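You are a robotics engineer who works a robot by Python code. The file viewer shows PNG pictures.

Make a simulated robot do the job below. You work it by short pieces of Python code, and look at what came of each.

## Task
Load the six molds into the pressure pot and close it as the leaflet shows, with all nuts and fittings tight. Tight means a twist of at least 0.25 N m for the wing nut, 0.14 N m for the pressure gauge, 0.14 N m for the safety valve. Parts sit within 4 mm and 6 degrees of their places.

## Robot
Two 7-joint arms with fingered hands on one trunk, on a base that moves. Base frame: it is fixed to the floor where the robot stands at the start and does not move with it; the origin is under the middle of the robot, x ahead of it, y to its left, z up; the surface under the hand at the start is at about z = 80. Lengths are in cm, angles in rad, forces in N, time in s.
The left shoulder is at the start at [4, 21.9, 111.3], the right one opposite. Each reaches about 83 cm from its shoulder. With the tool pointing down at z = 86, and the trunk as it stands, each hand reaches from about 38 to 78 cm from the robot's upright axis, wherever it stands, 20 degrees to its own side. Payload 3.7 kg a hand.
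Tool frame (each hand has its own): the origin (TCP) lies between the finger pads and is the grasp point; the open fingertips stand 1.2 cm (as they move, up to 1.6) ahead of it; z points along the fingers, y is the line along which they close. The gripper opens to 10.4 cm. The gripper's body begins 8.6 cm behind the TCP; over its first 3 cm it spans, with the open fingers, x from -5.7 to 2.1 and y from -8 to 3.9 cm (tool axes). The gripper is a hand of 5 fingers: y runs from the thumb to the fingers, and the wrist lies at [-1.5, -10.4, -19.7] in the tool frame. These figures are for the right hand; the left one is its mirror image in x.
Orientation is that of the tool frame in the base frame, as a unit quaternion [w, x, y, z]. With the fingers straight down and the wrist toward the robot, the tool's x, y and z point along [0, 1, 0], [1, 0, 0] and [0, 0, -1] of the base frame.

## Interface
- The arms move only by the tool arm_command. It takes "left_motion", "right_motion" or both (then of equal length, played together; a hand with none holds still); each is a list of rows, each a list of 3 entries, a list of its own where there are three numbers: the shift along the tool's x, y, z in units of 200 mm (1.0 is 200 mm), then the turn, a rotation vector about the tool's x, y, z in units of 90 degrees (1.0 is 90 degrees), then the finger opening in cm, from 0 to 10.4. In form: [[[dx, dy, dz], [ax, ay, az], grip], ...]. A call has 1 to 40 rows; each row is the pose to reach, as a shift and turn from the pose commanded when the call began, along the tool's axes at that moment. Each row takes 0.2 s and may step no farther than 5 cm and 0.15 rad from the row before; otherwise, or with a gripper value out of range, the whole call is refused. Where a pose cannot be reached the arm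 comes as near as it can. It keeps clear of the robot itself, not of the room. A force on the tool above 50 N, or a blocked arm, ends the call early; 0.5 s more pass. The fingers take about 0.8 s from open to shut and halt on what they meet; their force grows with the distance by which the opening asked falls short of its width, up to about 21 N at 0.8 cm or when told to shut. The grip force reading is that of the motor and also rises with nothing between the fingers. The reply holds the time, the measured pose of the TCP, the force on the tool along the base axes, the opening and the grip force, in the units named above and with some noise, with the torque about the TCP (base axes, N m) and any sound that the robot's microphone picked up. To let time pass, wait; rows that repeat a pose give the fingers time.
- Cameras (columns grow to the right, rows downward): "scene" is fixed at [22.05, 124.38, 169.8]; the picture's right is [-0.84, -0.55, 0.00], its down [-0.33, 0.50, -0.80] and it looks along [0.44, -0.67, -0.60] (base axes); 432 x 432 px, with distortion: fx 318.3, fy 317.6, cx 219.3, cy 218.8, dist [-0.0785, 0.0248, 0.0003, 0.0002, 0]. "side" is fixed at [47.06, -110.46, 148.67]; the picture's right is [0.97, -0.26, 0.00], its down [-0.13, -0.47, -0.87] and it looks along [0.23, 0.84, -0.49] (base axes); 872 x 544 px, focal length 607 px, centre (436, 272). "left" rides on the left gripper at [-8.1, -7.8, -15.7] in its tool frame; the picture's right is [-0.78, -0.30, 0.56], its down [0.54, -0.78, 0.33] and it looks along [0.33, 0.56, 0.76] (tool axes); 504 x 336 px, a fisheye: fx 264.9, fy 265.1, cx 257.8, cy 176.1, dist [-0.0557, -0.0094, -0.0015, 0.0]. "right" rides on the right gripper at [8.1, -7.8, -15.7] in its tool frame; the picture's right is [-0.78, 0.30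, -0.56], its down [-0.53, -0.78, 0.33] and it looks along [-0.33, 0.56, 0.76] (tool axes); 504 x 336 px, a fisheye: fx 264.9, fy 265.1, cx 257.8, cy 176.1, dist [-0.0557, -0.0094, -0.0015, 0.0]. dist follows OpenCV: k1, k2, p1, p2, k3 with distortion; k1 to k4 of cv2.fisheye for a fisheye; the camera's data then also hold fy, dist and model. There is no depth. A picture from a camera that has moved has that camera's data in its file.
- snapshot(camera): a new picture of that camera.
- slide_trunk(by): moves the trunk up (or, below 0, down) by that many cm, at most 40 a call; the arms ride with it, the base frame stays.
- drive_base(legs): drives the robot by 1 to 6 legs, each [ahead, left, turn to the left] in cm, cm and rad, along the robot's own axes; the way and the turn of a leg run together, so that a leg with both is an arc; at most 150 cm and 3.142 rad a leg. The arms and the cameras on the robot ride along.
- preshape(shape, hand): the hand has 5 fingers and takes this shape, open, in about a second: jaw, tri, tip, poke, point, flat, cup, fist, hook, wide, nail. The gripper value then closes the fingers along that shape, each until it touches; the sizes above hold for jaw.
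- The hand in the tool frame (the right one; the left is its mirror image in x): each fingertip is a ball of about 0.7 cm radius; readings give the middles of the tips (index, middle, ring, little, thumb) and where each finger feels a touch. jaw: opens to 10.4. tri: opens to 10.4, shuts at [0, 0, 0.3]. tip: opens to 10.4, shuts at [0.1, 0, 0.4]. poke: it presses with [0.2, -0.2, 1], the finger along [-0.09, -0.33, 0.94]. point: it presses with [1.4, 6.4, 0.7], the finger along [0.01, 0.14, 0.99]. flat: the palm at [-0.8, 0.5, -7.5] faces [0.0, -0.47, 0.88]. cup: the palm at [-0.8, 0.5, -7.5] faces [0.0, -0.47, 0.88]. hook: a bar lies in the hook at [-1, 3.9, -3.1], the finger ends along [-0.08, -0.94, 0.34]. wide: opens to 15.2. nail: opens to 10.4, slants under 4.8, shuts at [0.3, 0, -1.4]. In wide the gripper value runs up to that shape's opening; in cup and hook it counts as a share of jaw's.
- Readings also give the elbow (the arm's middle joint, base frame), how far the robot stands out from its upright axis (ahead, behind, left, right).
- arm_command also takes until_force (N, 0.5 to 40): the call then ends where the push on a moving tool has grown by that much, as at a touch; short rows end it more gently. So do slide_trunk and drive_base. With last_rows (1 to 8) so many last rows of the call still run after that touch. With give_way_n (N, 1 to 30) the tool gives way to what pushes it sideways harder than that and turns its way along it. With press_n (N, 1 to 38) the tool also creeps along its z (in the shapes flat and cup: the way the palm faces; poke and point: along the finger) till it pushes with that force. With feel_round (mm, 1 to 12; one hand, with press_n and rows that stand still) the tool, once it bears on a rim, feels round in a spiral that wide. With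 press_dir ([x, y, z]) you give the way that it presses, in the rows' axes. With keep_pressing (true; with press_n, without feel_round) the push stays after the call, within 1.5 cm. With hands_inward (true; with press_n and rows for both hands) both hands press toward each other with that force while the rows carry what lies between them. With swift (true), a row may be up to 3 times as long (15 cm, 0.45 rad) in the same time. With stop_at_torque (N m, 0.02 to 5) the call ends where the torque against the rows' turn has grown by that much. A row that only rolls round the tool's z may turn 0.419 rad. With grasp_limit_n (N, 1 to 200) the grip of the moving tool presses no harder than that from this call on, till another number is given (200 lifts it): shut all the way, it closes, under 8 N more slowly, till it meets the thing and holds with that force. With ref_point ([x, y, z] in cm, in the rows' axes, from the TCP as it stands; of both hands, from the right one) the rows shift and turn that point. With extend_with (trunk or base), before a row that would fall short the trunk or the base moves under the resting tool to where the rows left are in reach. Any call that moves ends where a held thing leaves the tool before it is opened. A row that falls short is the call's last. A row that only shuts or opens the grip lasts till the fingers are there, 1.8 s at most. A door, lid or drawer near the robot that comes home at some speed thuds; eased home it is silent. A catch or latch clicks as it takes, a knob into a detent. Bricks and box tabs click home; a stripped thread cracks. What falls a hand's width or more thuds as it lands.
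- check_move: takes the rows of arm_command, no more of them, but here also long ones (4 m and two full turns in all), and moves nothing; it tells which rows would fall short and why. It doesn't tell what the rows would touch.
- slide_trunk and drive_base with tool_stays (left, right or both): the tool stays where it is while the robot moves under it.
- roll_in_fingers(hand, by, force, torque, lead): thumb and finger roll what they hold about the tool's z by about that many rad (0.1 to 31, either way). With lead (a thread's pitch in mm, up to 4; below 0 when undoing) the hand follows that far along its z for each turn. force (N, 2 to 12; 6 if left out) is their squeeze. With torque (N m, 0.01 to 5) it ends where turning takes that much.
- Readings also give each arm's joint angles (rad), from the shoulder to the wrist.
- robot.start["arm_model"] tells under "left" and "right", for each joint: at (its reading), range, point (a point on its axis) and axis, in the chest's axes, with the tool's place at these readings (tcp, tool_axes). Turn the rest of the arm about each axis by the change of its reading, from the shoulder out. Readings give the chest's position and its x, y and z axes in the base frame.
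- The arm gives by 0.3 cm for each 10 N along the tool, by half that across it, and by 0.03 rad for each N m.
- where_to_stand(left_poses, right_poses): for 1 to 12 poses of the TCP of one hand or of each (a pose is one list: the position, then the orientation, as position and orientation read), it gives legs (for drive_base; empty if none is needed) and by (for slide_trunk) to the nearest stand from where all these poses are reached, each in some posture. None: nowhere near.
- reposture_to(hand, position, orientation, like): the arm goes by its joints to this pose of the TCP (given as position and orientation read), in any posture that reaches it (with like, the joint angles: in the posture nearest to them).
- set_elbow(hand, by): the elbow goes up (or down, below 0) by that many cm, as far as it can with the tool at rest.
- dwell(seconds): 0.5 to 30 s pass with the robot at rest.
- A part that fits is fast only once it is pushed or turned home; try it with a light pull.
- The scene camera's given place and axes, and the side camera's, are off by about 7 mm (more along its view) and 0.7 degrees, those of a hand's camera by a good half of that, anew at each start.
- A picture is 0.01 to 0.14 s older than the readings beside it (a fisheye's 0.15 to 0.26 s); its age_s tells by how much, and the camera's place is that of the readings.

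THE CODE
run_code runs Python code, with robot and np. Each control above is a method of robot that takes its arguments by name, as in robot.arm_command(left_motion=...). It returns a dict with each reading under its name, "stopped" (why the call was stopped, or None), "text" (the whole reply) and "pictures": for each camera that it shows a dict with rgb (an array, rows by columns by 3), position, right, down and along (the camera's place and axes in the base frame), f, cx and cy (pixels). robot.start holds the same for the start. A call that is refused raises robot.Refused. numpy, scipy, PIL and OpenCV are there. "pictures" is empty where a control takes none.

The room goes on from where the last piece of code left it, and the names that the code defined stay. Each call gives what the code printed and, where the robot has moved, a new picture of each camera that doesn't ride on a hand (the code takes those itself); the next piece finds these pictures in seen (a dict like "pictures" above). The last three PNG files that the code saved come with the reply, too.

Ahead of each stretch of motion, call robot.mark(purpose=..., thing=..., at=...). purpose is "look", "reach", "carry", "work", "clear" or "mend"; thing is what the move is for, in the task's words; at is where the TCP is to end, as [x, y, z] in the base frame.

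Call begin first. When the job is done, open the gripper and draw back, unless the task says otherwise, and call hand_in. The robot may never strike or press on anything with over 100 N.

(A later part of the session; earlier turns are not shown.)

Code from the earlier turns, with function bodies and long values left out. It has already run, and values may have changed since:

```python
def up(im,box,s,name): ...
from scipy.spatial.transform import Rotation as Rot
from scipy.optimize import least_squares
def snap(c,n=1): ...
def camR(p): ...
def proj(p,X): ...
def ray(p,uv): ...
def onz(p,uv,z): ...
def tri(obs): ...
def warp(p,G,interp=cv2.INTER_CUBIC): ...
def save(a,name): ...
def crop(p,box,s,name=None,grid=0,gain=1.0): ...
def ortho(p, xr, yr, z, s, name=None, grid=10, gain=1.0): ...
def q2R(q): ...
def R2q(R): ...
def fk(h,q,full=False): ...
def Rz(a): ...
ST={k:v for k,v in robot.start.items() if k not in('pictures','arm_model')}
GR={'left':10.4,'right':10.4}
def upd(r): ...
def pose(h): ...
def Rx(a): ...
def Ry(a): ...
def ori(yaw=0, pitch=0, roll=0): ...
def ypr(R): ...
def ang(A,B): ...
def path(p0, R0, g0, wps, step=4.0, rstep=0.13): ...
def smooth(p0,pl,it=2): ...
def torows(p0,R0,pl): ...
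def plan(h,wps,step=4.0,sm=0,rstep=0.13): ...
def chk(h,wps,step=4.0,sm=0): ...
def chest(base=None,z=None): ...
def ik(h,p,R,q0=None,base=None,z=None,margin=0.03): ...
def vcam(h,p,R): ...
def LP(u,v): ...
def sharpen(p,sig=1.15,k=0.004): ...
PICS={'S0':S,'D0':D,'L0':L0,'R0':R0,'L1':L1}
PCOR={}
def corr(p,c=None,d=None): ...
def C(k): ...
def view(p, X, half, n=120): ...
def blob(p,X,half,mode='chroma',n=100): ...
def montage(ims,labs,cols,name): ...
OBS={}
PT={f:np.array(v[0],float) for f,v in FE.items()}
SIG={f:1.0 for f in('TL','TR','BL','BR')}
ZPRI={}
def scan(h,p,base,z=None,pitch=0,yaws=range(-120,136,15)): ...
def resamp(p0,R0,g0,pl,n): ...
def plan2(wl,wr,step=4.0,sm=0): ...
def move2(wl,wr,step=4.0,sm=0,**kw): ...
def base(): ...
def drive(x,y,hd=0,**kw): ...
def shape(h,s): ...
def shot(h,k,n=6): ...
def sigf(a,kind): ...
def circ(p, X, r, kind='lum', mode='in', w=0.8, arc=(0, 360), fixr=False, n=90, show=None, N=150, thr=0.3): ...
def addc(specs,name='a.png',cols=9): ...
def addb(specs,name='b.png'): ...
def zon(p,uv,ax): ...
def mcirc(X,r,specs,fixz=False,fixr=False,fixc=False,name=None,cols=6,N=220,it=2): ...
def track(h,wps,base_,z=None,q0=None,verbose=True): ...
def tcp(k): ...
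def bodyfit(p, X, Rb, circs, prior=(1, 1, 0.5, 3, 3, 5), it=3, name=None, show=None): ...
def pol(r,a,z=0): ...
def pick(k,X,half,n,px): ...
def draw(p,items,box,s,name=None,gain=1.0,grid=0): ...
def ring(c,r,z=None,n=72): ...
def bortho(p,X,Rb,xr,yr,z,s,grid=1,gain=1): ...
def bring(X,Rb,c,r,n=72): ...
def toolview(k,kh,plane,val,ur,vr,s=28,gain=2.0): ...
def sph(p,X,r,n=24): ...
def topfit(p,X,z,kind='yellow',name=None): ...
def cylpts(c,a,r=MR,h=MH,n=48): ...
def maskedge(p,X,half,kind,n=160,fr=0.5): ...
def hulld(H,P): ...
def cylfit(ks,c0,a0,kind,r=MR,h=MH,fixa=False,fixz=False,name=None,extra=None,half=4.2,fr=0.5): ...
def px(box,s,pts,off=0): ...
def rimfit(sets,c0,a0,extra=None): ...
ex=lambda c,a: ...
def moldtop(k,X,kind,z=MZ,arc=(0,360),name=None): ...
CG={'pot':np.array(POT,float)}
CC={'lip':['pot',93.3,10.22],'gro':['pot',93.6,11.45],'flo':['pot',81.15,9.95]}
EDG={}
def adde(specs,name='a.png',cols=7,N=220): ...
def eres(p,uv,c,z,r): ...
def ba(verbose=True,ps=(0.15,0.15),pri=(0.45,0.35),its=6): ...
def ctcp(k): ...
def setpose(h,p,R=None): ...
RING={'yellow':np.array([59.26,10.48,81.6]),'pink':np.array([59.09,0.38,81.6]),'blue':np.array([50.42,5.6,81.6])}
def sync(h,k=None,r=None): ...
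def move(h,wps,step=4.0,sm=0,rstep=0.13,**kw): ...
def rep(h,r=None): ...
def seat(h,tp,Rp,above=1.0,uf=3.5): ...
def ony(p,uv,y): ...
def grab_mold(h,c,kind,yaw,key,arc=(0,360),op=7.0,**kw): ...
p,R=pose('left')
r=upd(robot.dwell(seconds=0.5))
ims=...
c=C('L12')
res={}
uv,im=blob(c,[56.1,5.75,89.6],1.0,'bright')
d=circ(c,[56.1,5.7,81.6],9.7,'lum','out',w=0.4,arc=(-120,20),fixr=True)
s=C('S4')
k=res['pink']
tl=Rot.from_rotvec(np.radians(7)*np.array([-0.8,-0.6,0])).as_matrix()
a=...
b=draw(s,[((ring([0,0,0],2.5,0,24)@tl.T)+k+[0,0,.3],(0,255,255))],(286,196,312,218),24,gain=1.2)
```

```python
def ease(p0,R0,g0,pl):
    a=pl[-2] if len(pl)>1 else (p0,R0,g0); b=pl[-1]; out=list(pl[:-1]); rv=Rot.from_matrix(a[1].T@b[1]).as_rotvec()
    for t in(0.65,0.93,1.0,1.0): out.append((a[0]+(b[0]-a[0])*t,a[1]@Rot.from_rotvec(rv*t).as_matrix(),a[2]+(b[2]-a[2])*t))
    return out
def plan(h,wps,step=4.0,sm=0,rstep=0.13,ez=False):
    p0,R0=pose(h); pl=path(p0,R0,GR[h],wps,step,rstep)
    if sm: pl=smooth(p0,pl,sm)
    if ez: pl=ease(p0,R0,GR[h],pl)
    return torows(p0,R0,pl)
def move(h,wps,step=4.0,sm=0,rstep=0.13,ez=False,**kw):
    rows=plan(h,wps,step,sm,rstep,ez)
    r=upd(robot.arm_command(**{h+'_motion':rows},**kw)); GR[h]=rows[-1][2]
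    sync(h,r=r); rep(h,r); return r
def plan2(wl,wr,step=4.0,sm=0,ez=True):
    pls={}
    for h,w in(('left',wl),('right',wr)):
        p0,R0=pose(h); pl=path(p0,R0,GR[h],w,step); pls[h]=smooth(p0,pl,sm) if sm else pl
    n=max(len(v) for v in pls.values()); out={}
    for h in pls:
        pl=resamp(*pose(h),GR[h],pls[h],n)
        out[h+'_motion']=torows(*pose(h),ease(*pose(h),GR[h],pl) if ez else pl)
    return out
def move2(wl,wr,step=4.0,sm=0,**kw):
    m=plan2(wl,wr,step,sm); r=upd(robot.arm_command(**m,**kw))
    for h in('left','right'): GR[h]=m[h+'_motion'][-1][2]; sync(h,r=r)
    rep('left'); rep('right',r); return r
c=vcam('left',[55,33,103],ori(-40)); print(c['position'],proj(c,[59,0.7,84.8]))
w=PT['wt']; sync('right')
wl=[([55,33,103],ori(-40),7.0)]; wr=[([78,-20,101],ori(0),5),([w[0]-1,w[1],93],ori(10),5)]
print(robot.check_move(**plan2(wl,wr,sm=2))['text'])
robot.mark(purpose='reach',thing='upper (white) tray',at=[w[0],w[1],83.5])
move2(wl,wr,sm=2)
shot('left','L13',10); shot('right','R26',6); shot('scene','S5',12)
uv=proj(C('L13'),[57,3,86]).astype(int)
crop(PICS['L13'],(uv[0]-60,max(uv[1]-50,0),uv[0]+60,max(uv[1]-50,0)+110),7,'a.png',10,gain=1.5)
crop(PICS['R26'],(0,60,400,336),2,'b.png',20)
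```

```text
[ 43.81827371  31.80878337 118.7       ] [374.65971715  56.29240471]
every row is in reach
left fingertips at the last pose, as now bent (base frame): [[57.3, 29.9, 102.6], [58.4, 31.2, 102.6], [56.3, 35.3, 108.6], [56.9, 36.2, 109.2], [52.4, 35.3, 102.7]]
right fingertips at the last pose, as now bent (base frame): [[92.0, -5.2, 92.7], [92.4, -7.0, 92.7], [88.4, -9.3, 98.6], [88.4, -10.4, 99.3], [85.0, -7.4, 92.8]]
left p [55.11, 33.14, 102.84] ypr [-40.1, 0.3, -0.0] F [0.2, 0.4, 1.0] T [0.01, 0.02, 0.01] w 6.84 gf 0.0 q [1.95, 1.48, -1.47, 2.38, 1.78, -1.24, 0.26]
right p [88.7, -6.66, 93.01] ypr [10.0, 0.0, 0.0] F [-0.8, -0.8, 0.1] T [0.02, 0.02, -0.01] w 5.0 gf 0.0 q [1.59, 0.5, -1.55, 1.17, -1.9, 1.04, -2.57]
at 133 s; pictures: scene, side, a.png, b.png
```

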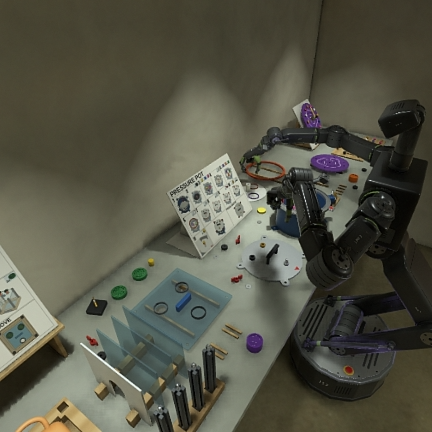

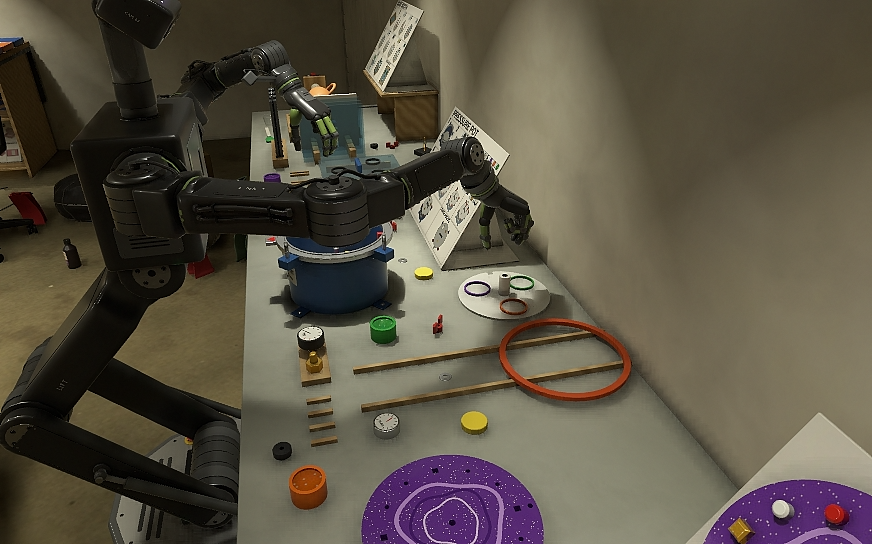

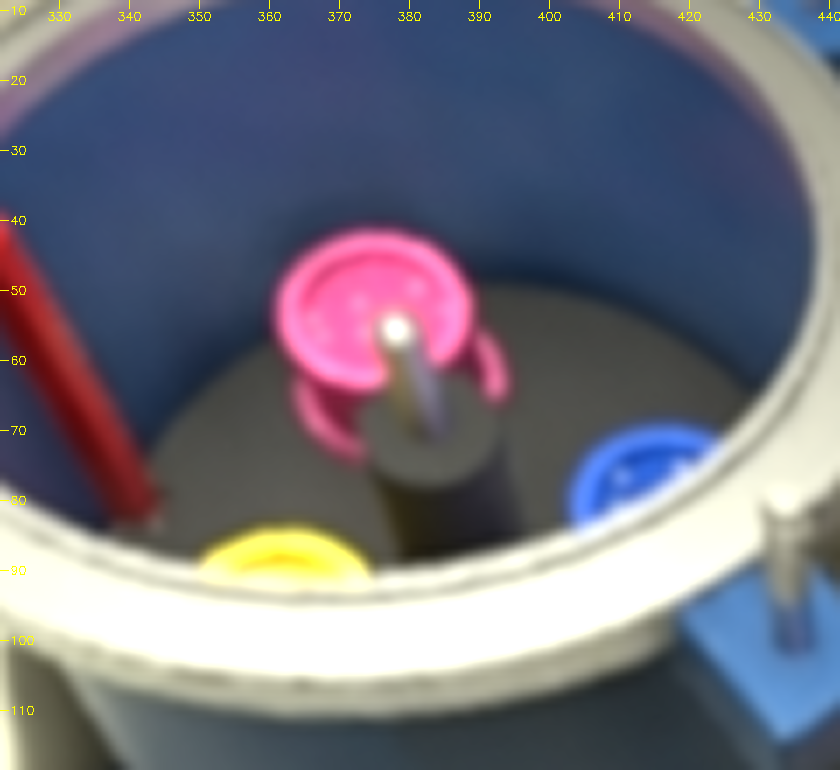

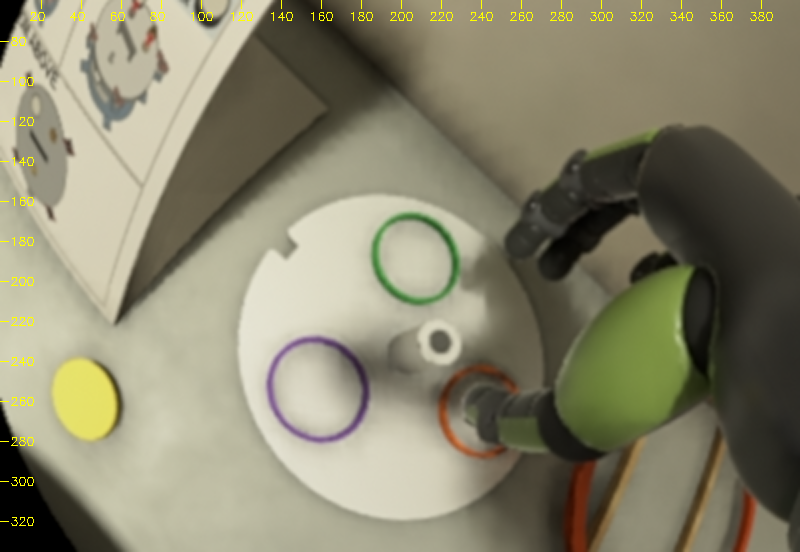

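```python
adde([('gro','L13','dark','ridge',dict(arc=(60,140),w=.5)),('lip','L13','dark','ridge',dict(arc=(60,140),w=.35))],None)
PT['pin2']=np.array([56.23,5.69,89.6]); SIG['pin2']=0.3
for k in('L12','L13'): OBS['pin2',k]=blob(C(k),PT['pin2'],1.0,'bright')[0]
ZPRI['pin2']=(89.6,0.1)
addc([('rP',None,2.66,'purple','ridge','R26'),('rG',None,2.66,'green','ridge','R26'),('wt',None,9.75,'lum','in','R26')],None)
addb([('yd1',None,3.4,'chroma','R26 L13'),('h1',None,1.0,'dark','L13'),('h2',None,1.0,'dark','L13'),('pY',None,2.2,'chroma','L13')],None)
ba(False); print(np.round(PCOR['L13'],2),PT['pin2'],PT['wt'])
c=C('L13')
d=circ(c,[59,0.7,84.8],2.5,'red','in',w=0.6); print('pink',d['X'],d['r']); 
print('pink z',tri([(c,d['uv']),(C('L12'),proj(C('L12'),circ(C('L12'),[59,.7,84.8],2.5,'lum','in',w=.5)['X']))]))
db=circ(c,[50.4,5.7,84.8],2.5,'blue','in',w=0.6,arc=(-130,20),fixr=True); print('blue',db['X'])
dy=circ(c,[59.3,10.56,84.8],2.5,'yellow','in',w=0.6,arc=(-130,-10),fixr=True); print('yellow',dy['X'])
X,Rb=bodyfit(c,d['X'],np.eye(3),[([0,0,0],2.5,'lum','in',dict(w=.5,arc=(150,420)))],prior=(1,1,.3,30,30,.1))
X,Rb=bodyfit([c,C('L12')],d['X'],np.eye(3),[([0,0,0],2.5,'lum','in',dict(w=.5))],prior=(1,1,1,30,30,.1))
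a=draw(c,[(ring([58.98,.69],2.5,84.8,36),(0,255,255)),(ring([59.0,.55],2.7,82.2,36),(0,255,0)),(ring([50.39,5.7],2.5,84.8,36),(0,255,255)),(ring([59.3,10.56],2.5,84.8,36),(0,255,255))],(345,35,430,100),11,'a.png',gain=1.2)
```

```text
gro L13 none
rP z80.72 R26:84.76,-4.00 r2.69 n90
rG z80.75 R26:94.86,-4.16 r2.69 n90
wt z80.31 R26:89.78,-6.99 r9.80 n79
rms 0.421 big [(('sBL', 'R12'), [-0.3, -1.9]), (('sBL', 'R25'), [-0.3, 1.6]), (('pin', 'L8'), [-1.2, -1.4]), (('yd1', 'L13'), [3.2, -5.6])] []
[ 0.06  0.05  0.01  0.07 -0.09  0.04] [56.20182155  5.6608883  89.60816223] [89.8020402  -6.7808163  80.32604268]
pink [59.04344744  0.31230347 84.8       ] 2.7253104428714723
pink z (array([58.8868152 ,  0.66681092, 85.16848592]), [array([-0.1, -0. ]), array([0. , 0.1])])
blue [50.45134995  5.66731234 84.8       ]
yellow [59.32108743 10.50806385 84.8       ]
body [58.52  1.5  85.85] zyx [ 0.2 -2.9 -7.3] [(67, -0.0, 0.03)]
body [58.89  0.71 85.03] zyx [ 0.3 -4.1 -9. ] [(83, 0.03, 0.03), (90, 0.01, 0.01)]
at 133 s; pictures: a.png
```

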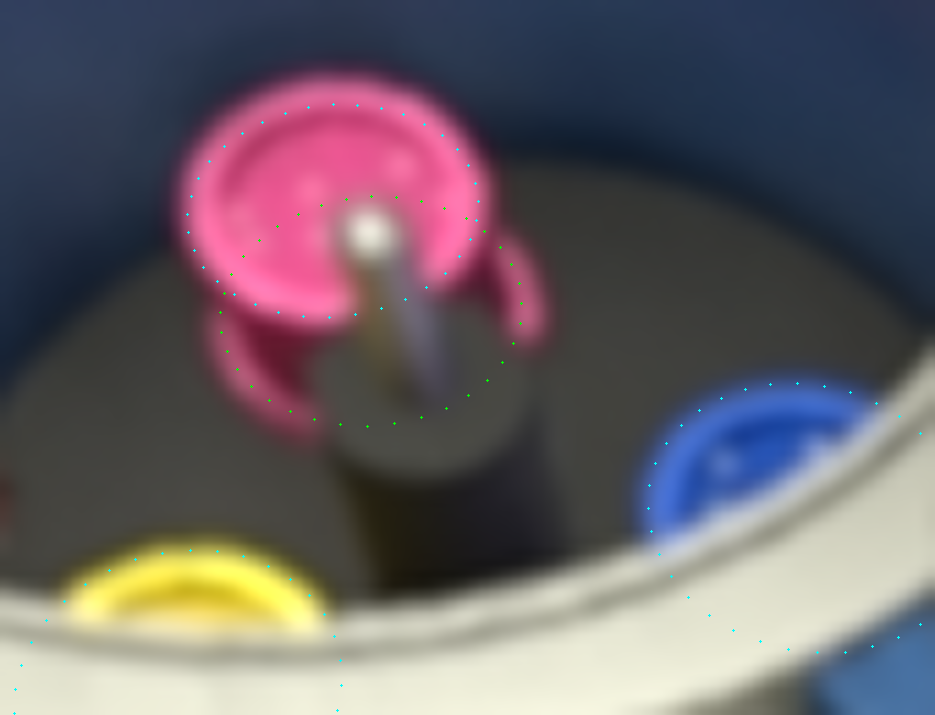

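```python
OBS.pop(('yd1','L13')); 
robot.mark(purpose='mend',thing='pink mold',at=[58.96,0.7,84.35])
Rp=ori(27)
wps=[([58,12,102],ori(12),6.0),([58.96,2,100],Rp,6.0),([58.96,0.9,96],Rp,6.0,2.5),([58.96,0.8,91],Rp,6.0,2.5)]
chk('left',wps+[([58.96,0.7,84.35],None,None)],sm=1)
move('left',wps,step=4,sm=1,ez=True)
shot('left','L14',6)
addc([('rP',None,2.66,'purple','ridge','L14')],None)
addb([('green',None,4.2,'chroma','L14')],None)
adde([('gro','L14','dark','ridge',dict(arc=(-20,30),w=.4)),('lip','L14','dark','ridge',dict(arc=(-170,-90),w=.35))],None)
draw(C('L14'),[(ring([58.9,.7],2.5,85.1,30),(0,255,255)),(ring([50.39,5.7],2.5,84.8,30),(0,255,255)),(ring(CG['pot'],10.3,93.45),(0,255,0)),(ring(CG['pot'],11.62,93.5),(0,255,0))]+[(PT[f],(255,0,255)) for f in('sBL','sBR','sFL','sFR','pin2','rib')],(170,60,504,336),3,'a.png',1.3,10)
```

```text
17 rows: every row is in reach
left fingertips at the last pose, as now bent (base frame): [[62.9, 1.5, 84.0], [62.2, 3.1, 84.0], [57.1, 2.4, 90.0], [56.6, 3.3, 90.6], [55.1, -1.4, 84.1]]
left p [58.93, 0.62, 91.05] ypr [26.8, -0.2, 0.4] F [0.9, 1.3, -0.1] T [-0.02, 0.01, 0.0] w 5.99 gf 0.1 q [1.74, -0.12, -1.71, 1.81, 1.26, -1.85, 2.36]
rP z80.73 L14:84.58,-3.38 r2.64 n82
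lip L14 none
at 137 s; pictures: scene, side, a.png
```

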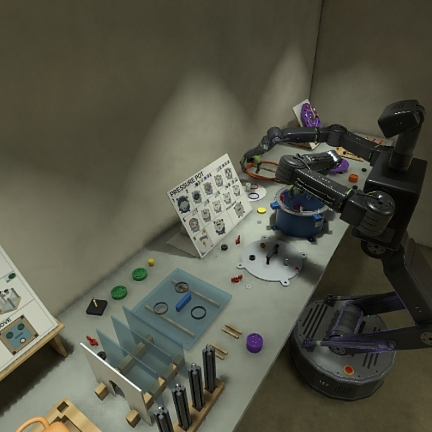

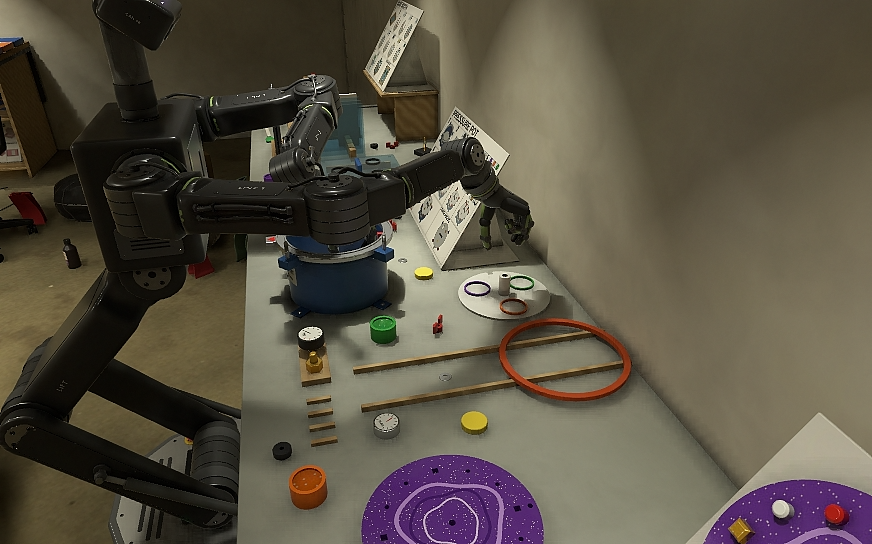

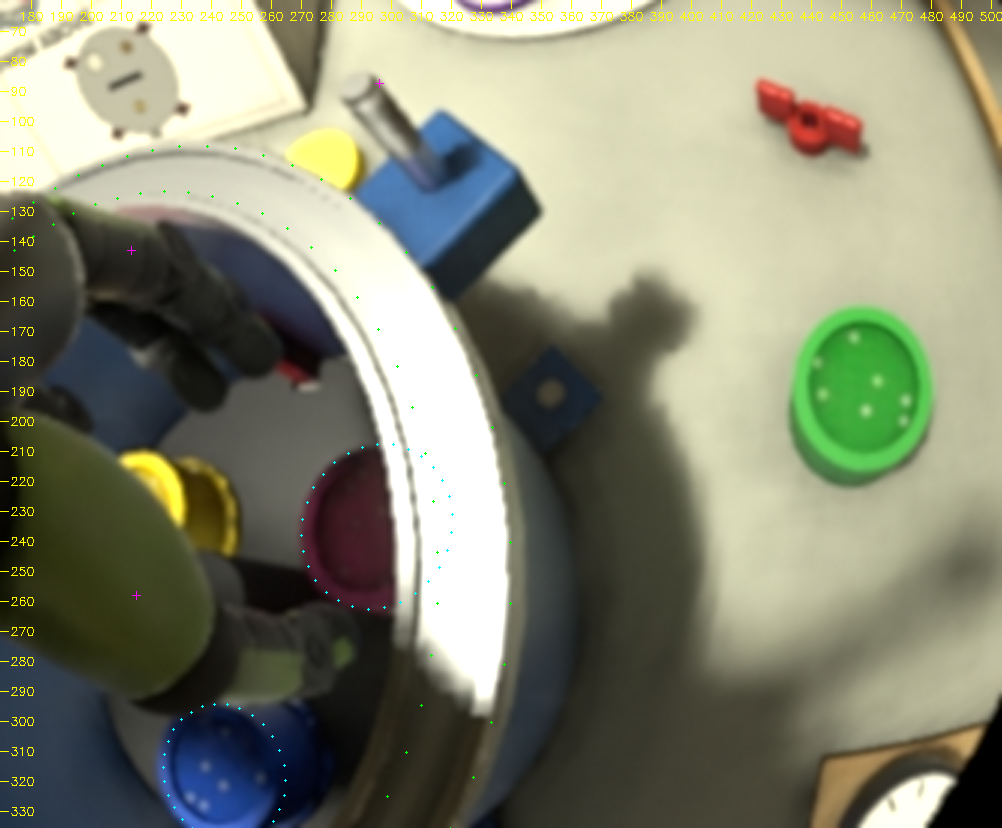

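```python
def addpix(cn,k,pts): EDG[cn,k]=np.array(pts,float)
addpix('lip','L14',px((170,60),3,[(345,327),(385,400),(405,470),(416,550),(417,620),(408,700),(388,780)]))
OBS['sBR','L14']=px((170,60),3,[(360,87)])[0]
PT['mB']=np.array([50.39,5.7,84.8]); PT['mK']=np.array([58.9,.7,85.1]); ZPRI['mB']=(84.8,0.1); SIG['mB']=SIG['mK']=0.5
addc([('mB',None,2.5,'blue','in','L12 L14',dict(arc=(60,250),fixr=True,w=.5)),('mK',None,2.5,'lum','in','L12',dict(fixr=True,w=.5)),('mK',None,2.5,'red','in','L14',dict(arc=(30,200),fixr=True,w=.5))],None)
ba(); print(np.round(PCOR['L14'],2),np.round(ctcp('L14')[0],2),pose('left')[0],PT['mK'],PT['mB'])
off=pose('left')[0]-ctcp('L14')[0]; print('reading minus true',off)
```

```text
mB z84.80 L12:50.37,5.69 r2.50 n38 | L14:50.42,5.99 r2.50 n24
mK z85.10 L12:58.91,0.67 r2.50 n80
mK z85.10 L14:58.84,0.76 r2.50 n41
rms 0.272 big [(('sBL', 'R12'), [-0.3, -1.9]), (('sBL', 'R25'), [-0.3, 1.6]), (('pin', 'L8'), [-1.2, -1.4])] [(('lip', 'L14'), 1.9)]
{'scene': [0.04, -0.08, 1.76, -0.47, 0.17, -0.68], 'side': [-0.28, 0.09, 0.59, 0.07, 0.0, -0.12], 'left': [0.16, 0.06, 0.71, 0.16, -0.25, 0.02], 'right': [-0.21, 0.24, 0.12, 0.22, -0.1, -0.21]}
{'pot': [56.23, 5.52]} {'lip': [93.54, 10.32], 'gro': [93.49, 11.64], 'flo': [81.26, 9.95]}
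[ 0.25 -0.04 -0.15 -0.14 -0.05 -0.16] [58.9   0.35 91.05] [58.93099834  0.61847825 91.05149841] [58.98672127  0.68607982 84.58744238] [50.44344829  5.72934059 84.77258794]
reading minus true [0.03480799 0.27347111 0.00611679]
at 137 s; pictures: none, as the robot has not moved
```

```python
r=move('left',[([59.0,0.8,84.4],Rp,6.0)],step=1.0,until_force=4)
if not r['stopped']:
    p,R=pose('left'); d=np.array([59.0,0.8,84.35])-p
    r=move('left',[(p+d*(np.linalg.norm(d)>0.12),None,5.6),(None,None,4.0)],grasp_limit_n=8)
    print(ST['left_fingertips'])
```

```text
left p [59.04, 0.72, 84.53] ypr [26.8, -0.1, -0.0] F [0.3, -0.3, -0.8] T [-0.03, -0.02, 0.0] w 5.99 gf 0.1 q [1.48, -0.11, -1.72, 1.79, 0.99, -1.92, 2.34]
left p [58.92, 0.83, 84.22] ypr [26.8, -0.1, -0.1] F [0.8, 0.8, 0.2] T [0.0, -0.02, -0.02] w 4.35 gf 8.5 q [1.47, -0.11, -1.73, 1.8, 0.99, -1.92, 2.34]
      {'left_touch': [[-0.85, 2.39, 0.44], [0.66, 2.31, 0.32], None, None, [-0.1, -2.46, 0.3]]}
[[-0.92, 2.89, 0.39], [0.9, 2.84, 0.32], [2.51, -0.7, -6.06], [3.48, -0.82, -6.6], [0.09, -2.93, 0.27]]
at 142 s; pictures: scene, side
```

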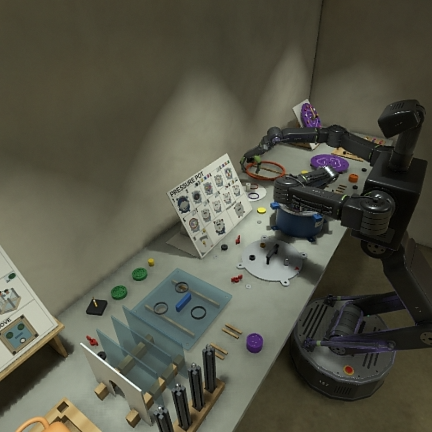

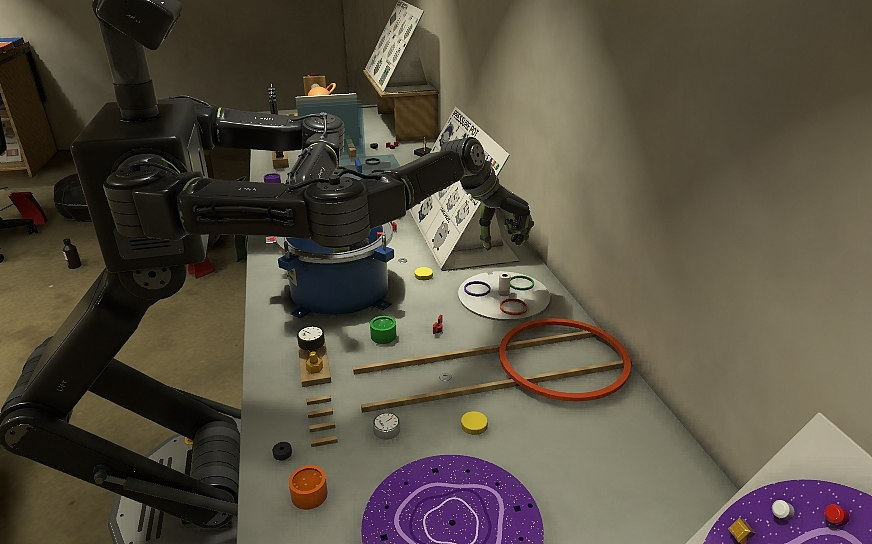

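```python
p,R=pose('left')
r=move('left',[(p+[-0.02,0.1,0.12],None,None),(p+[-0.08,0.42,0.1],None,None),(p+[-0.06,0.36,-0.15],None,None)],step=0.12)
p,R=pose('left')
robot.mark(purpose='clear',thing='pink mold',at=[55,33,103])
r=move('left',[(None,None,5.0),(None,None,5.8),(None,None,5.8),(p+[0.05,0,3],None,5.8,1.5),(p+[-0.5,1.0,12],None,5.8),([58,11,102.5],ori(12),6),([55,33,103],ori(-40),7)],step=3.5,ez=True)
shot('left','L15',10)
adde([('lip','L15','dark','ridge',dict(arc=(60,140),w=.35))],None)
PT['pin3']=PT['pin2'].copy()
addb([('h1',None,1.0,'dark','L15'),('h2',None,1.0,'dark','L15'),('pY',None,2.2,'chroma','L15')],None)
ba(False); c=C('L15')
print('pin',onz(c,blob(c,PT['pin2'],1.0,'bright')[0],89.6))
d=circ(c,[59,0.7,84.8],2.5,'lum','in',w=0.6); print('pink',d['X'],d['r'])
db=circ(c,[50.4,5.7,84.8],2.5,'blue','in',w=0.6,arc=(-130,20),fixr=True); print('blue',db['X'])
dy=circ(c,[59.3,10.56,84.8],2.5,'yellow','in',w=0.6,arc=(-130,-10),fixr=True); print('yellow',dy['X'])
X,Rb=bodyfit(c,d['X'],np.eye(3),[([0,0,0],2.5,'lum','in',dict(w=.5,arc=(150,420)))],prior=(1,1,.3,30,30,.1))
a=draw(c,[(ring(d['X'],2.5,84.8,36),(0,255,255)),(ring(d['X'],2.7,82.2,36),(0,255,0))],(345,35,430,100),9,'a.png',gain=1.2)
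```

```text
left p [58.85, 1.18, 84.2] ypr [26.7, -0.1, -0.2] F [0.0, -3.3, 2.4] T [-0.01, -0.04, -0.06] w 4.41 gf 8.1 q [1.47, -0.09, -1.73, 1.81, 0.98, -1.92, 2.35]
      {'left_touch': [[-0.81, 2.42, 0.45], [0.6, 2.19, 0.29], None, None, [-0.13, -2.5, 0.29]]}
left p [54.71, 32.94, 102.88] ypr [-39.6, -0.1, -0.1] F [0.0, -0.4, 0.5] T [0.02, 0.0, 0.0] w 6.92 gf 0.1 q [1.96, 1.48, -1.47, 2.38, 1.79, -1.26, 0.29]
rms 0.271 big [(('sBL', 'R12'), [-0.3, -1.9]), (('sBL', 'R25'), [-0.3, 1.6]), (('pin', 'L8'), [-1.2, -1.4])] [(('lip', 'L14'), 1.9)]
pin [56.278049    5.72145436 89.6       ]
pink [59.00307862  0.75159101 84.8       ] 2.563084277468145
blue [50.52601993  5.76932118 84.8       ]
yellow [59.35462363 10.62546133 84.8       ]
body [58.72  1.34 85.43] zyx [ 0.  -0.1 -0.9] [(67, 0.0, 0.03)]
at 149 s; pictures: scene, side, a.png
```

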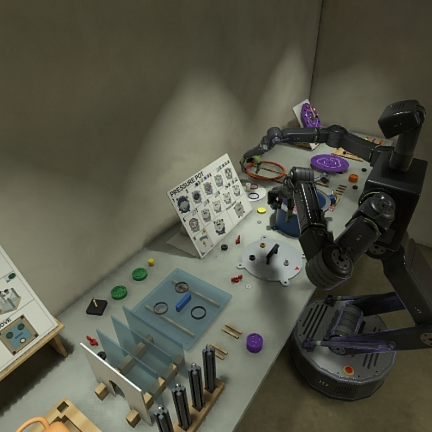

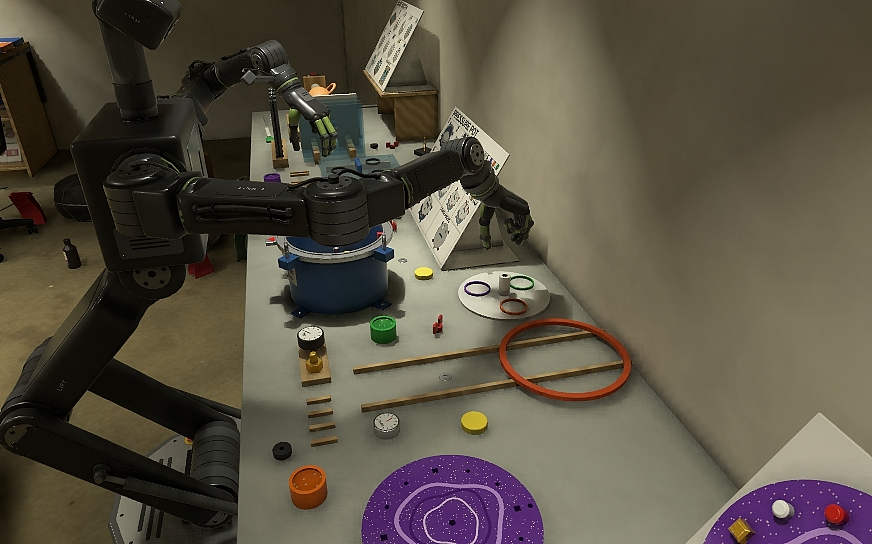

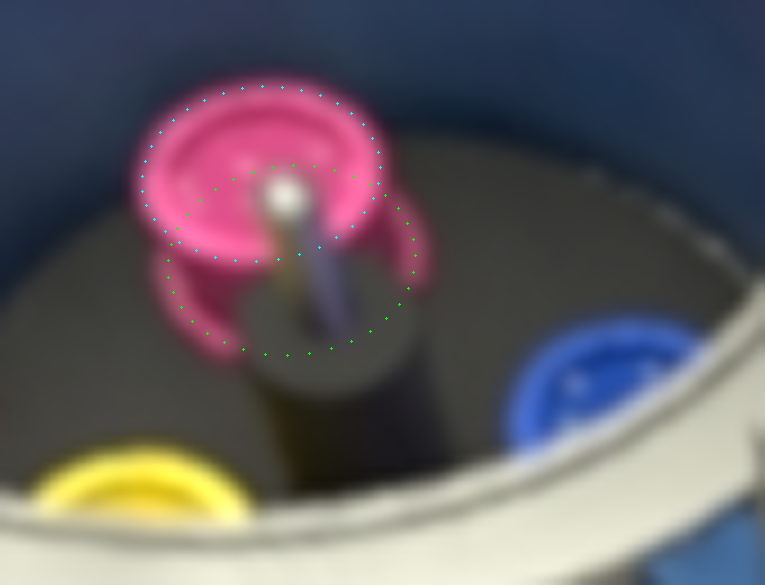

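```python
w=PT['wt']; c=C('R26')
d=circ(c,[w[0],w[1],84.3],0.62,'dark','in',w=0.4); print(d['X'],d['r']); print('top',zon(c,d['uv'],w), zon(C('D0'),(504.3,275.7),w))
WT=[(pol(5.86,60,.35),2.68,'purple','ridge',{}),(pol(5.86,-60,.35),2.68,'green','ridge',dict(arc=(-90,170))),(pol(0,0,0),9.76,'lum','in',dict(arc=[(-70,-8),(8,150)],w=0.5))]
XW,RW=bodyfit(c,[w[0],w[1],80.35],Rz(89.2),WT,prior=(1,1,.1,.1,.1,5))
print(np.round(ctcp('R26')[0],2),pose('right')[0])
zt=zon(c,d['uv'],w)[2]
off=pose('right')[0]-ctcp('R26')[0]
robot.mark(purpose='reach',thing='upper (white) tray',at=[w[0],w[1],83.2])
move('right',[([w[0]+off[0],w[1]+off[1],88.5],ori(10),4.6),([w[0]+off[0],w[1]+off[1],83.2],ori(10),4.2)],step=2,ez=True)
shot('right','R27',4); p,R=tcp('R27')
X,Rb=bodyfit(C('R27'),XW,RW,WT,prior=(1,1,.1,.1,.1,5)); print('in tool',np.round(R.T@(X-p),2))
crop(PICS['R27'],(100,110,340,336),3,'a.png')
```

```text
[89.96494624 -6.93621609 84.3       ] 0.6133116876050674
top [89.7534357  -6.79459987 84.78320541] [89.76099451 -6.76770844 84.58932128]
body [89.75 -6.79 80.4 ] zyx [89.1 -0.   0.4] [(90, 0.0, 0.01), (65, 0.01, 0.01), (50, 0.02, 0.02)]
[88.73 -6.46 92.91] [88.58 -6.65 92.93]
right p [89.69, -6.9, 83.37] ypr [10.1, 0.0, 0.0] F [0.1, 0.9, -0.9] T [0.01, -0.01, -0.03] w 4.24 gf 0.0 q [1.44, 0.46, -1.61, 1.06, -1.96, 0.86, -2.57]
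body [89.74 -6.76 80.24] zyx [89.1 -0.   0.4] [(90, 0.0, 0.01), (57, 0.01, 0.01), (37, 0.02, 0.02)]
in tool [0.05 0.03 3.06]
at 151 s; pictures: scene, side, a.png
```

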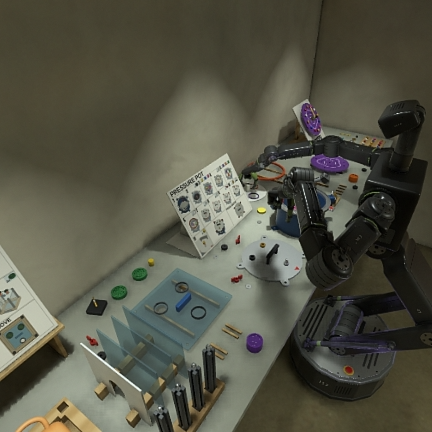

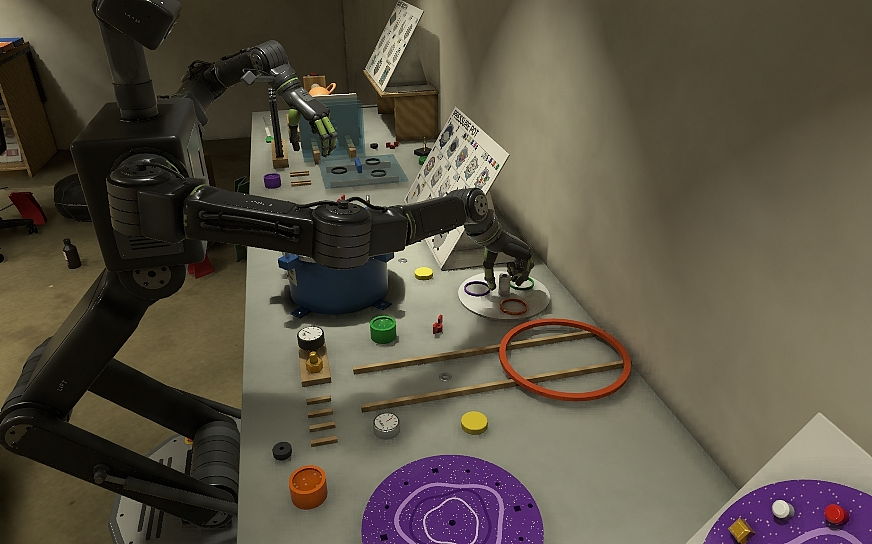

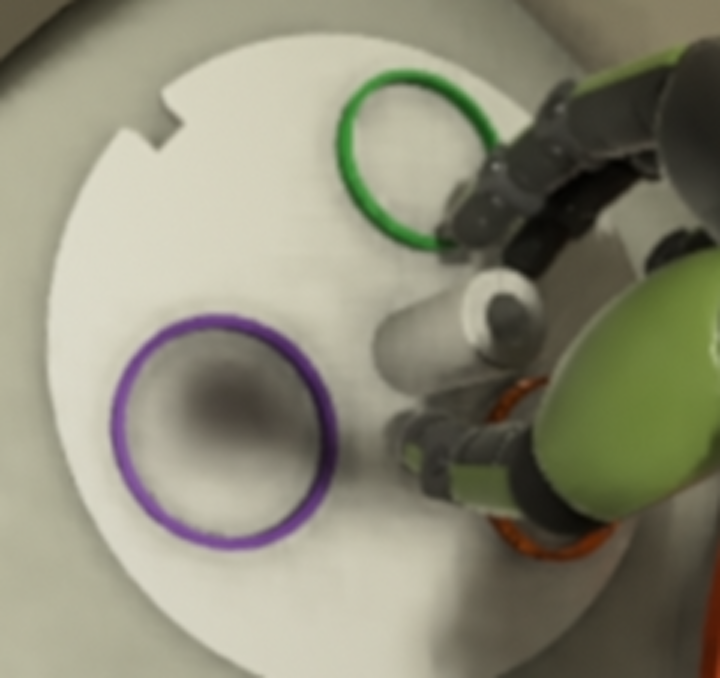

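```python
r=move('right',[(None,None,0.6)],grasp_limit_n=200); print(ST['right_fingertips'])
shot('right','R28',3); p,R=tcp('R28')
X,Rb=bodyfit(C('R28'),XW,RW,WT,prior=(1,1,.1,1,1,5)); Xt=R.T@(X-p); Rt=R.T@Rb; print('in tool',np.round(Xt,2))
p,R=pose('right'); u=PT['purple']; sync('left')
wr=[(p+[0,0,3],None,None,1.5),([88,-7.5,93],None,None),([83,-7,102],ori(0),None),([70,-1,102.5],ori(-42),None),([56.3,5.6,102],ori(-80),None)]
wl=[([52,52,101],ori(-30),7.2),([u[0],u[1]-2,94],ori(-15),7.2),([u[0],u[1],89],ori(-15),7.2)]
print(robot.check_move(**plan2(wl,wr,step=3.5,sm=2))['text'])
robot.mark(purpose='carry',thing='upper (white) tray',at=[56.3,5.6,90])
move2(wl,wr,step=3.5,sm=2)
shot('right','R29',6); shot('left','L16',5)
p,R=tcp('R29'); X,Rb=bodyfit(C('R29'),p+R@Xt,R@Rt,WT,prior=(1,1,.5,5,5,5)); print('in tool',np.round(R.T@(X-p),2))
draw(C('R29'),[(ring(CG['pot'],10.3,93.5),(0,255,0)),(ring(CG['pot'],11.62,93.5),(0,255,0))]+[(PT[f],(255,0,255)) for f in('sBL','sBR','sFL','sFR','pin2','rib')],(0,0,504,336),2,'a.png',1.0,20)
```

```text
right p [89.7, -6.9, 83.32] ypr [10.1, 0.0, 0.0] F [-0.2, -0.6, -0.2] T [-0.01, 0.0, 0.05] w 1.43 gf 20.5 q [1.44, 0.46, -1.61, 1.07, -1.96, 0.86, -2.57]
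      {'right_mean force': [-0.22, 0.14, 0.35], 'right_touch': [[0.77, 1.09, 0.43], [-0.66, 0.87, 0.29], None, None, [-0.05, -1.09, 0.33]]}
[[0.82, 1.53, 0.43], [-0.91, 1.22, 0.29], [-2.47, -0.72, -6.03], [-3.47, -0.75, -6.48], [-0.09, -1.5, 0.32]]
body [89.82 -6.71 80.39] zyx [89.2 -0.2  0.6] [(90, -0.0, 0.01), (56, 0.02, 0.02), (37, 0.01, 0.02)]
in tool [0.09 0.11 2.87]
every row is in reach
left fingertips at the last pose, as now bent (base frame): [[48.3, 70.0, 88.6], [48.8, 71.5, 88.6], [44.5, 74.4, 94.5], [44.7, 75.5, 95.1], [40.5, 72.9, 88.7]]
right fingertips at the last pose, as now bent (base frame): [[57.4, 4.2, 101.6], [55.5, 4.2, 101.7], [53.7, 5.8, 108.0], [52.7, 5.7, 108.6], [56.0, 7.0, 101.7]]
left p [44.64, 71.92, 88.9] ypr [-15.0, 0.2, 0.1] F [0.9, -0.1, 0.0] T [-0.03, -0.01, -0.02] w 7.19 gf 0.0 q [2.01, 2.17, -1.76, 1.59, 1.8, -1.31, -0.85]
right p [56.29, 5.3, 101.92] ypr [-80.5, 0.0, -0.1] F [0.9, 0.1, -1.8] T [0.01, -0.01, -0.01] w 1.28 gf 18.4 q [2.27, 0.05, -1.89, 1.83, -1.04, 1.83, -0.21]
      {'right_touch': [[0.74, 1.11, 0.49], [-0.69, 0.78, 0.42], None, None, [0.16, -1.01, 0.23]]}
body [56.37  5.34 98.99] zyx [-4.9  2.7  2.5] [(80, -0.0, 0.01), (46, 0.0, 0.01), (31, 0.03, 0.03)]
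in tool [ 0.1  -0.01  2.83]
at 158 s; pictures: scene, side, a.png
```

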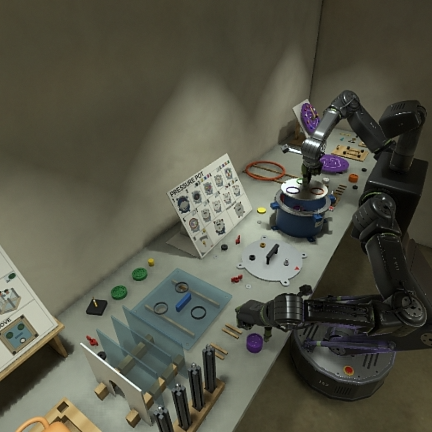

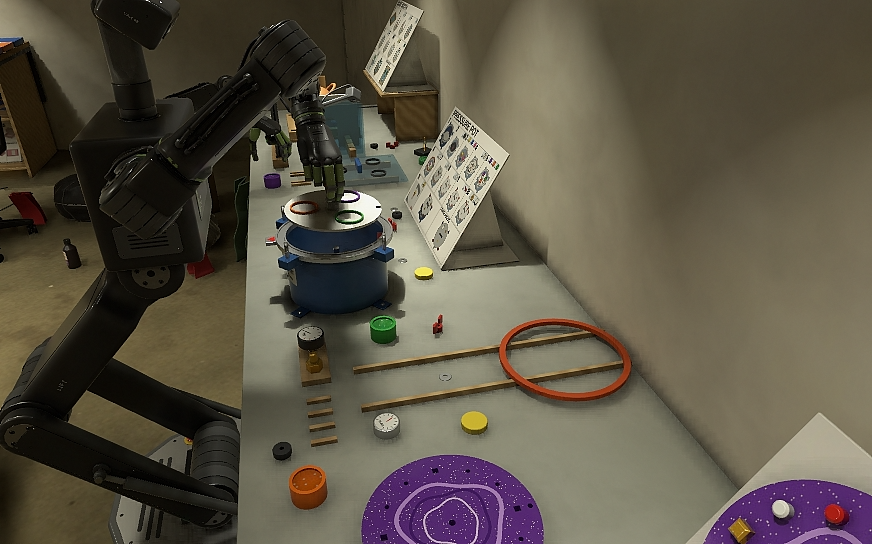

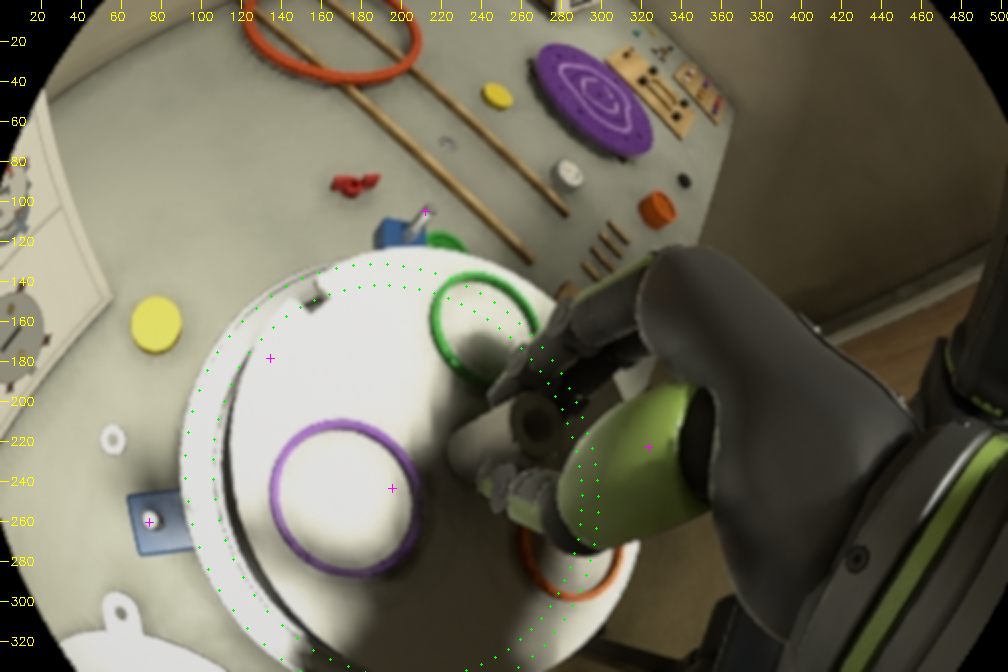

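```python
def regpic(k,blobs=(),edges=(),pts={},ps=(0.2,0.2),name=None):
    # refine only this picture's pose against the known map
    PCOR.pop(k,None); p=PICS[k]; ims=[]
    for it in range(2):
        c=C(k); O=[]; E=[]; ims=[]
        for f,hf,md in blobs:
            uv,im=blob(c,PT[f],hf,md); O.append((f,uv)); ims.append(im)
        for f,uv in pts.items(): O.append((f,np.array(uv,float)))
        for cn,kind,mode,o in edges:
            g,z,r=CC[cn]; d=circ(c,[*CG[g],z],r,kind,mode,**{'fixr':True,'N':100,**o})
            if d is None: continue
            e=d['E'][np.abs(np.linalg.norm(d['E']-d['X'][:2],axis=1)-r)<0.1]
            if len(e)<4: continue
            e=e[np.linspace(0,len(e)-1,min(len(e),10)).astype(int)]; E.append((cn,proj(c,np.c_[e,np.full(len(e),z)]))); ims.append(d['im'])
        def f(v,split=False):
            q=corr(p,d=v); out=[(proj(q,PT[n])-uv)/0.5 for n,uv in O]+[eres(q,uv,CG[CC[cn][0]],*CC[cn][1:])/0.9 for cn,uv in E]
            return out if split else np.concatenate(out+[v/np.repeat(ps,3)])
        s=least_squares(f,np.zeros(6),loss='soft_l1',f_scale=2.0); PCOR[k]=s.x
    out=f(s.x,True); nm=[n for n,_ in O]+[n for n,_ in E]
    print(k,'pcor',np.round(s.x,2).tolist(),{n:round(float(np.sqrt(np.mean(e**2))),1) for n,e in zip(nm,out)},'true tcp',np.round(ctcp(k)[0],2).tolist())
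    if name: montage(ims,['']*len(ims),12,name)
    return ctcp(k)
PT['w1']=onz(C('R7'),OBS['w1','R7'],80.0); print(PT['w1'])
regpic('R29',[('yd1',3.4,'chroma'),('yd2',3.4,'chroma'),('h1',1.0,'dark'),('w1',1.7,'bright'),('orange',4.4,'chroma'),('sBL',0.9,'bright')],[('lip','dark','ridge',dict(arc=(30,110),w=.3))])
shot('side','D13',6)
WT2=[(c,r,k,m,{**o,'only':'right'}) for c,r,k,m,o in WT]+[(pol(5.86,180,.35),2.68,'red','ridge',dict(arc=(70,250),only='right'))]
X,Rb=bodyfit(C('R29'),X,Rb,WT2,prior=(1,1,.5,5,5,5))
p,R=ctcp('R29'); Xt=R.T@(X-p); Rt=R.T@Rb; print(np.round(Xt,2))
draw(C('D13'),[(bring(X,Rb,[0,0,0],9.76),(255,0,255)),(bring(X,Rb,pol(5.86,-60,.35),2.68,20),(255,0,0)),(bring(X,Rb,pol(5.86,180,.35),2.68,20),(0,0,255))],(270,175,400,265),8,'a.png')
```

```text
[72.28027295 14.26117176 80.        ]
R29 pcor [-0.03, 0.06, -0.03, 0.07, 0.17, 0.13] {'yd1': 0.4, 'yd2': 0.0, 'h1': 0.1, 'w1': 0.6, 'orange': 0.1, 'sBL': 0.5} true tcp [56.29, 5.43, 101.77]
body [56.37  5.44 98.87] zyx [-4.8  2.1  2.6] [(80, 0.0, 0.01), (46, 0.0, 0.02), (32, 0.03, 0.04), (33, -0.0, 0.01)]
[0.09 0.   2.9 ]
at 158 s; pictures: a.png
```

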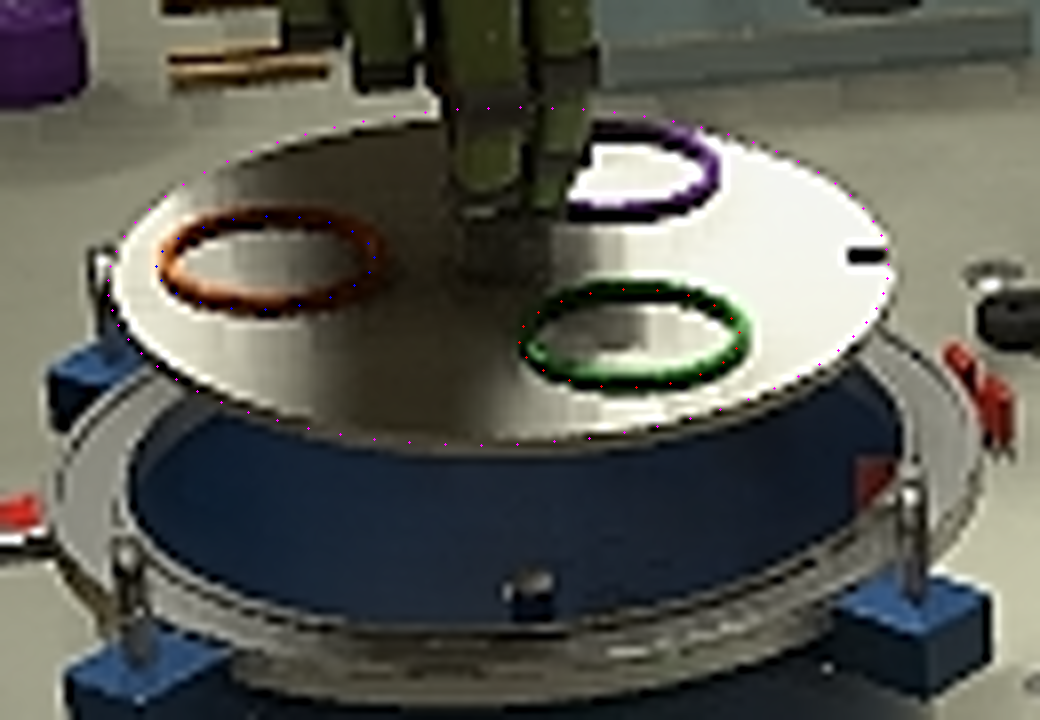

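```python
Rb_=Rot.from_euler('ZYX',[-4.8,2.0,1.9],degrees=True).as_matrix(); Rt=R.T@Rb_
def handfor(X,Rb,Xt,Rt):
    R=Rb@Rt.T; return np.array(X,float)-R@Xt,R
setpose('right',*ctcp('R29'))
hp,hR=handfor([56.2,5.53,94.8],Rz(-1.5),Xt,Rt); print(hp,ypr(hR))
move('right',[(hp,hR,None)],step=1.5,rstep=0.03,ez=True)
shot('right','R30',5)
bl=[('yd1',3.4,'chroma'),('h1',1.0,'dark'),('w1',1.7,'bright'),('orange',4.4,'chroma'),('sBL',0.9,'bright'),('yd2',3.4,'chroma')]
p,R=regpic('R30',bl,[('gro','dark','ridge',dict(arc=(-70,-20),w=.3))])
X,Rb=bodyfit(C('R30'),p+R@Xt,R@Rt,[WT2[0],WT2[1],WT2[3]],prior=(1,1,.1,1,1,5))
draw(C('R30'),[(ring(CG['pot'],10.3,93.5),(0,255,0)),(bring(X,Rb,[0,0,0],9.76),(255,0,0))]+[(PT[f],(255,0,255)) for f in('sBL','sBR','rib')],(40,70,340,336),3,'a.png',0.9,20)
```

```text
[56.01771704  5.60572293 97.69936456] [-76.96   2.25   1.33]
right p [55.97, 5.74, 97.84] ypr [-76.7, 2.3, 1.4] F [-0.2, -0.2, -1.0] T [0.01, 0.01, -0.01] w 1.27 gf 17.3 q [2.22, -0.02, -1.94, 1.89, -1.13, 1.75, -0.15]
      {'right_touch': [[0.68, 1.08, 0.41], [-0.69, 0.78, 0.34], None, None, [-0.02, -1.08, 0.31]]}
R30 pcor [0.06, 0.02, 0.0, 0.07, 0.02, -0.16] {'yd1': 0.1, 'h1': 0.4, 'w1': 0.6, 'orange': 0.3, 'sBL': 0.3, 'yd2': 0.2, 'gro': 0.1} true tcp [56.0, 5.79, 97.82]
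body [56.21  5.72 94.92] zyx [ 1.7 -1.2  0.8] [(90, 0.01, 0.01), (50, 0.01, 0.02), (30, -0.01, 0.02)]
at 160 s; pictures: scene, side, a.png
```

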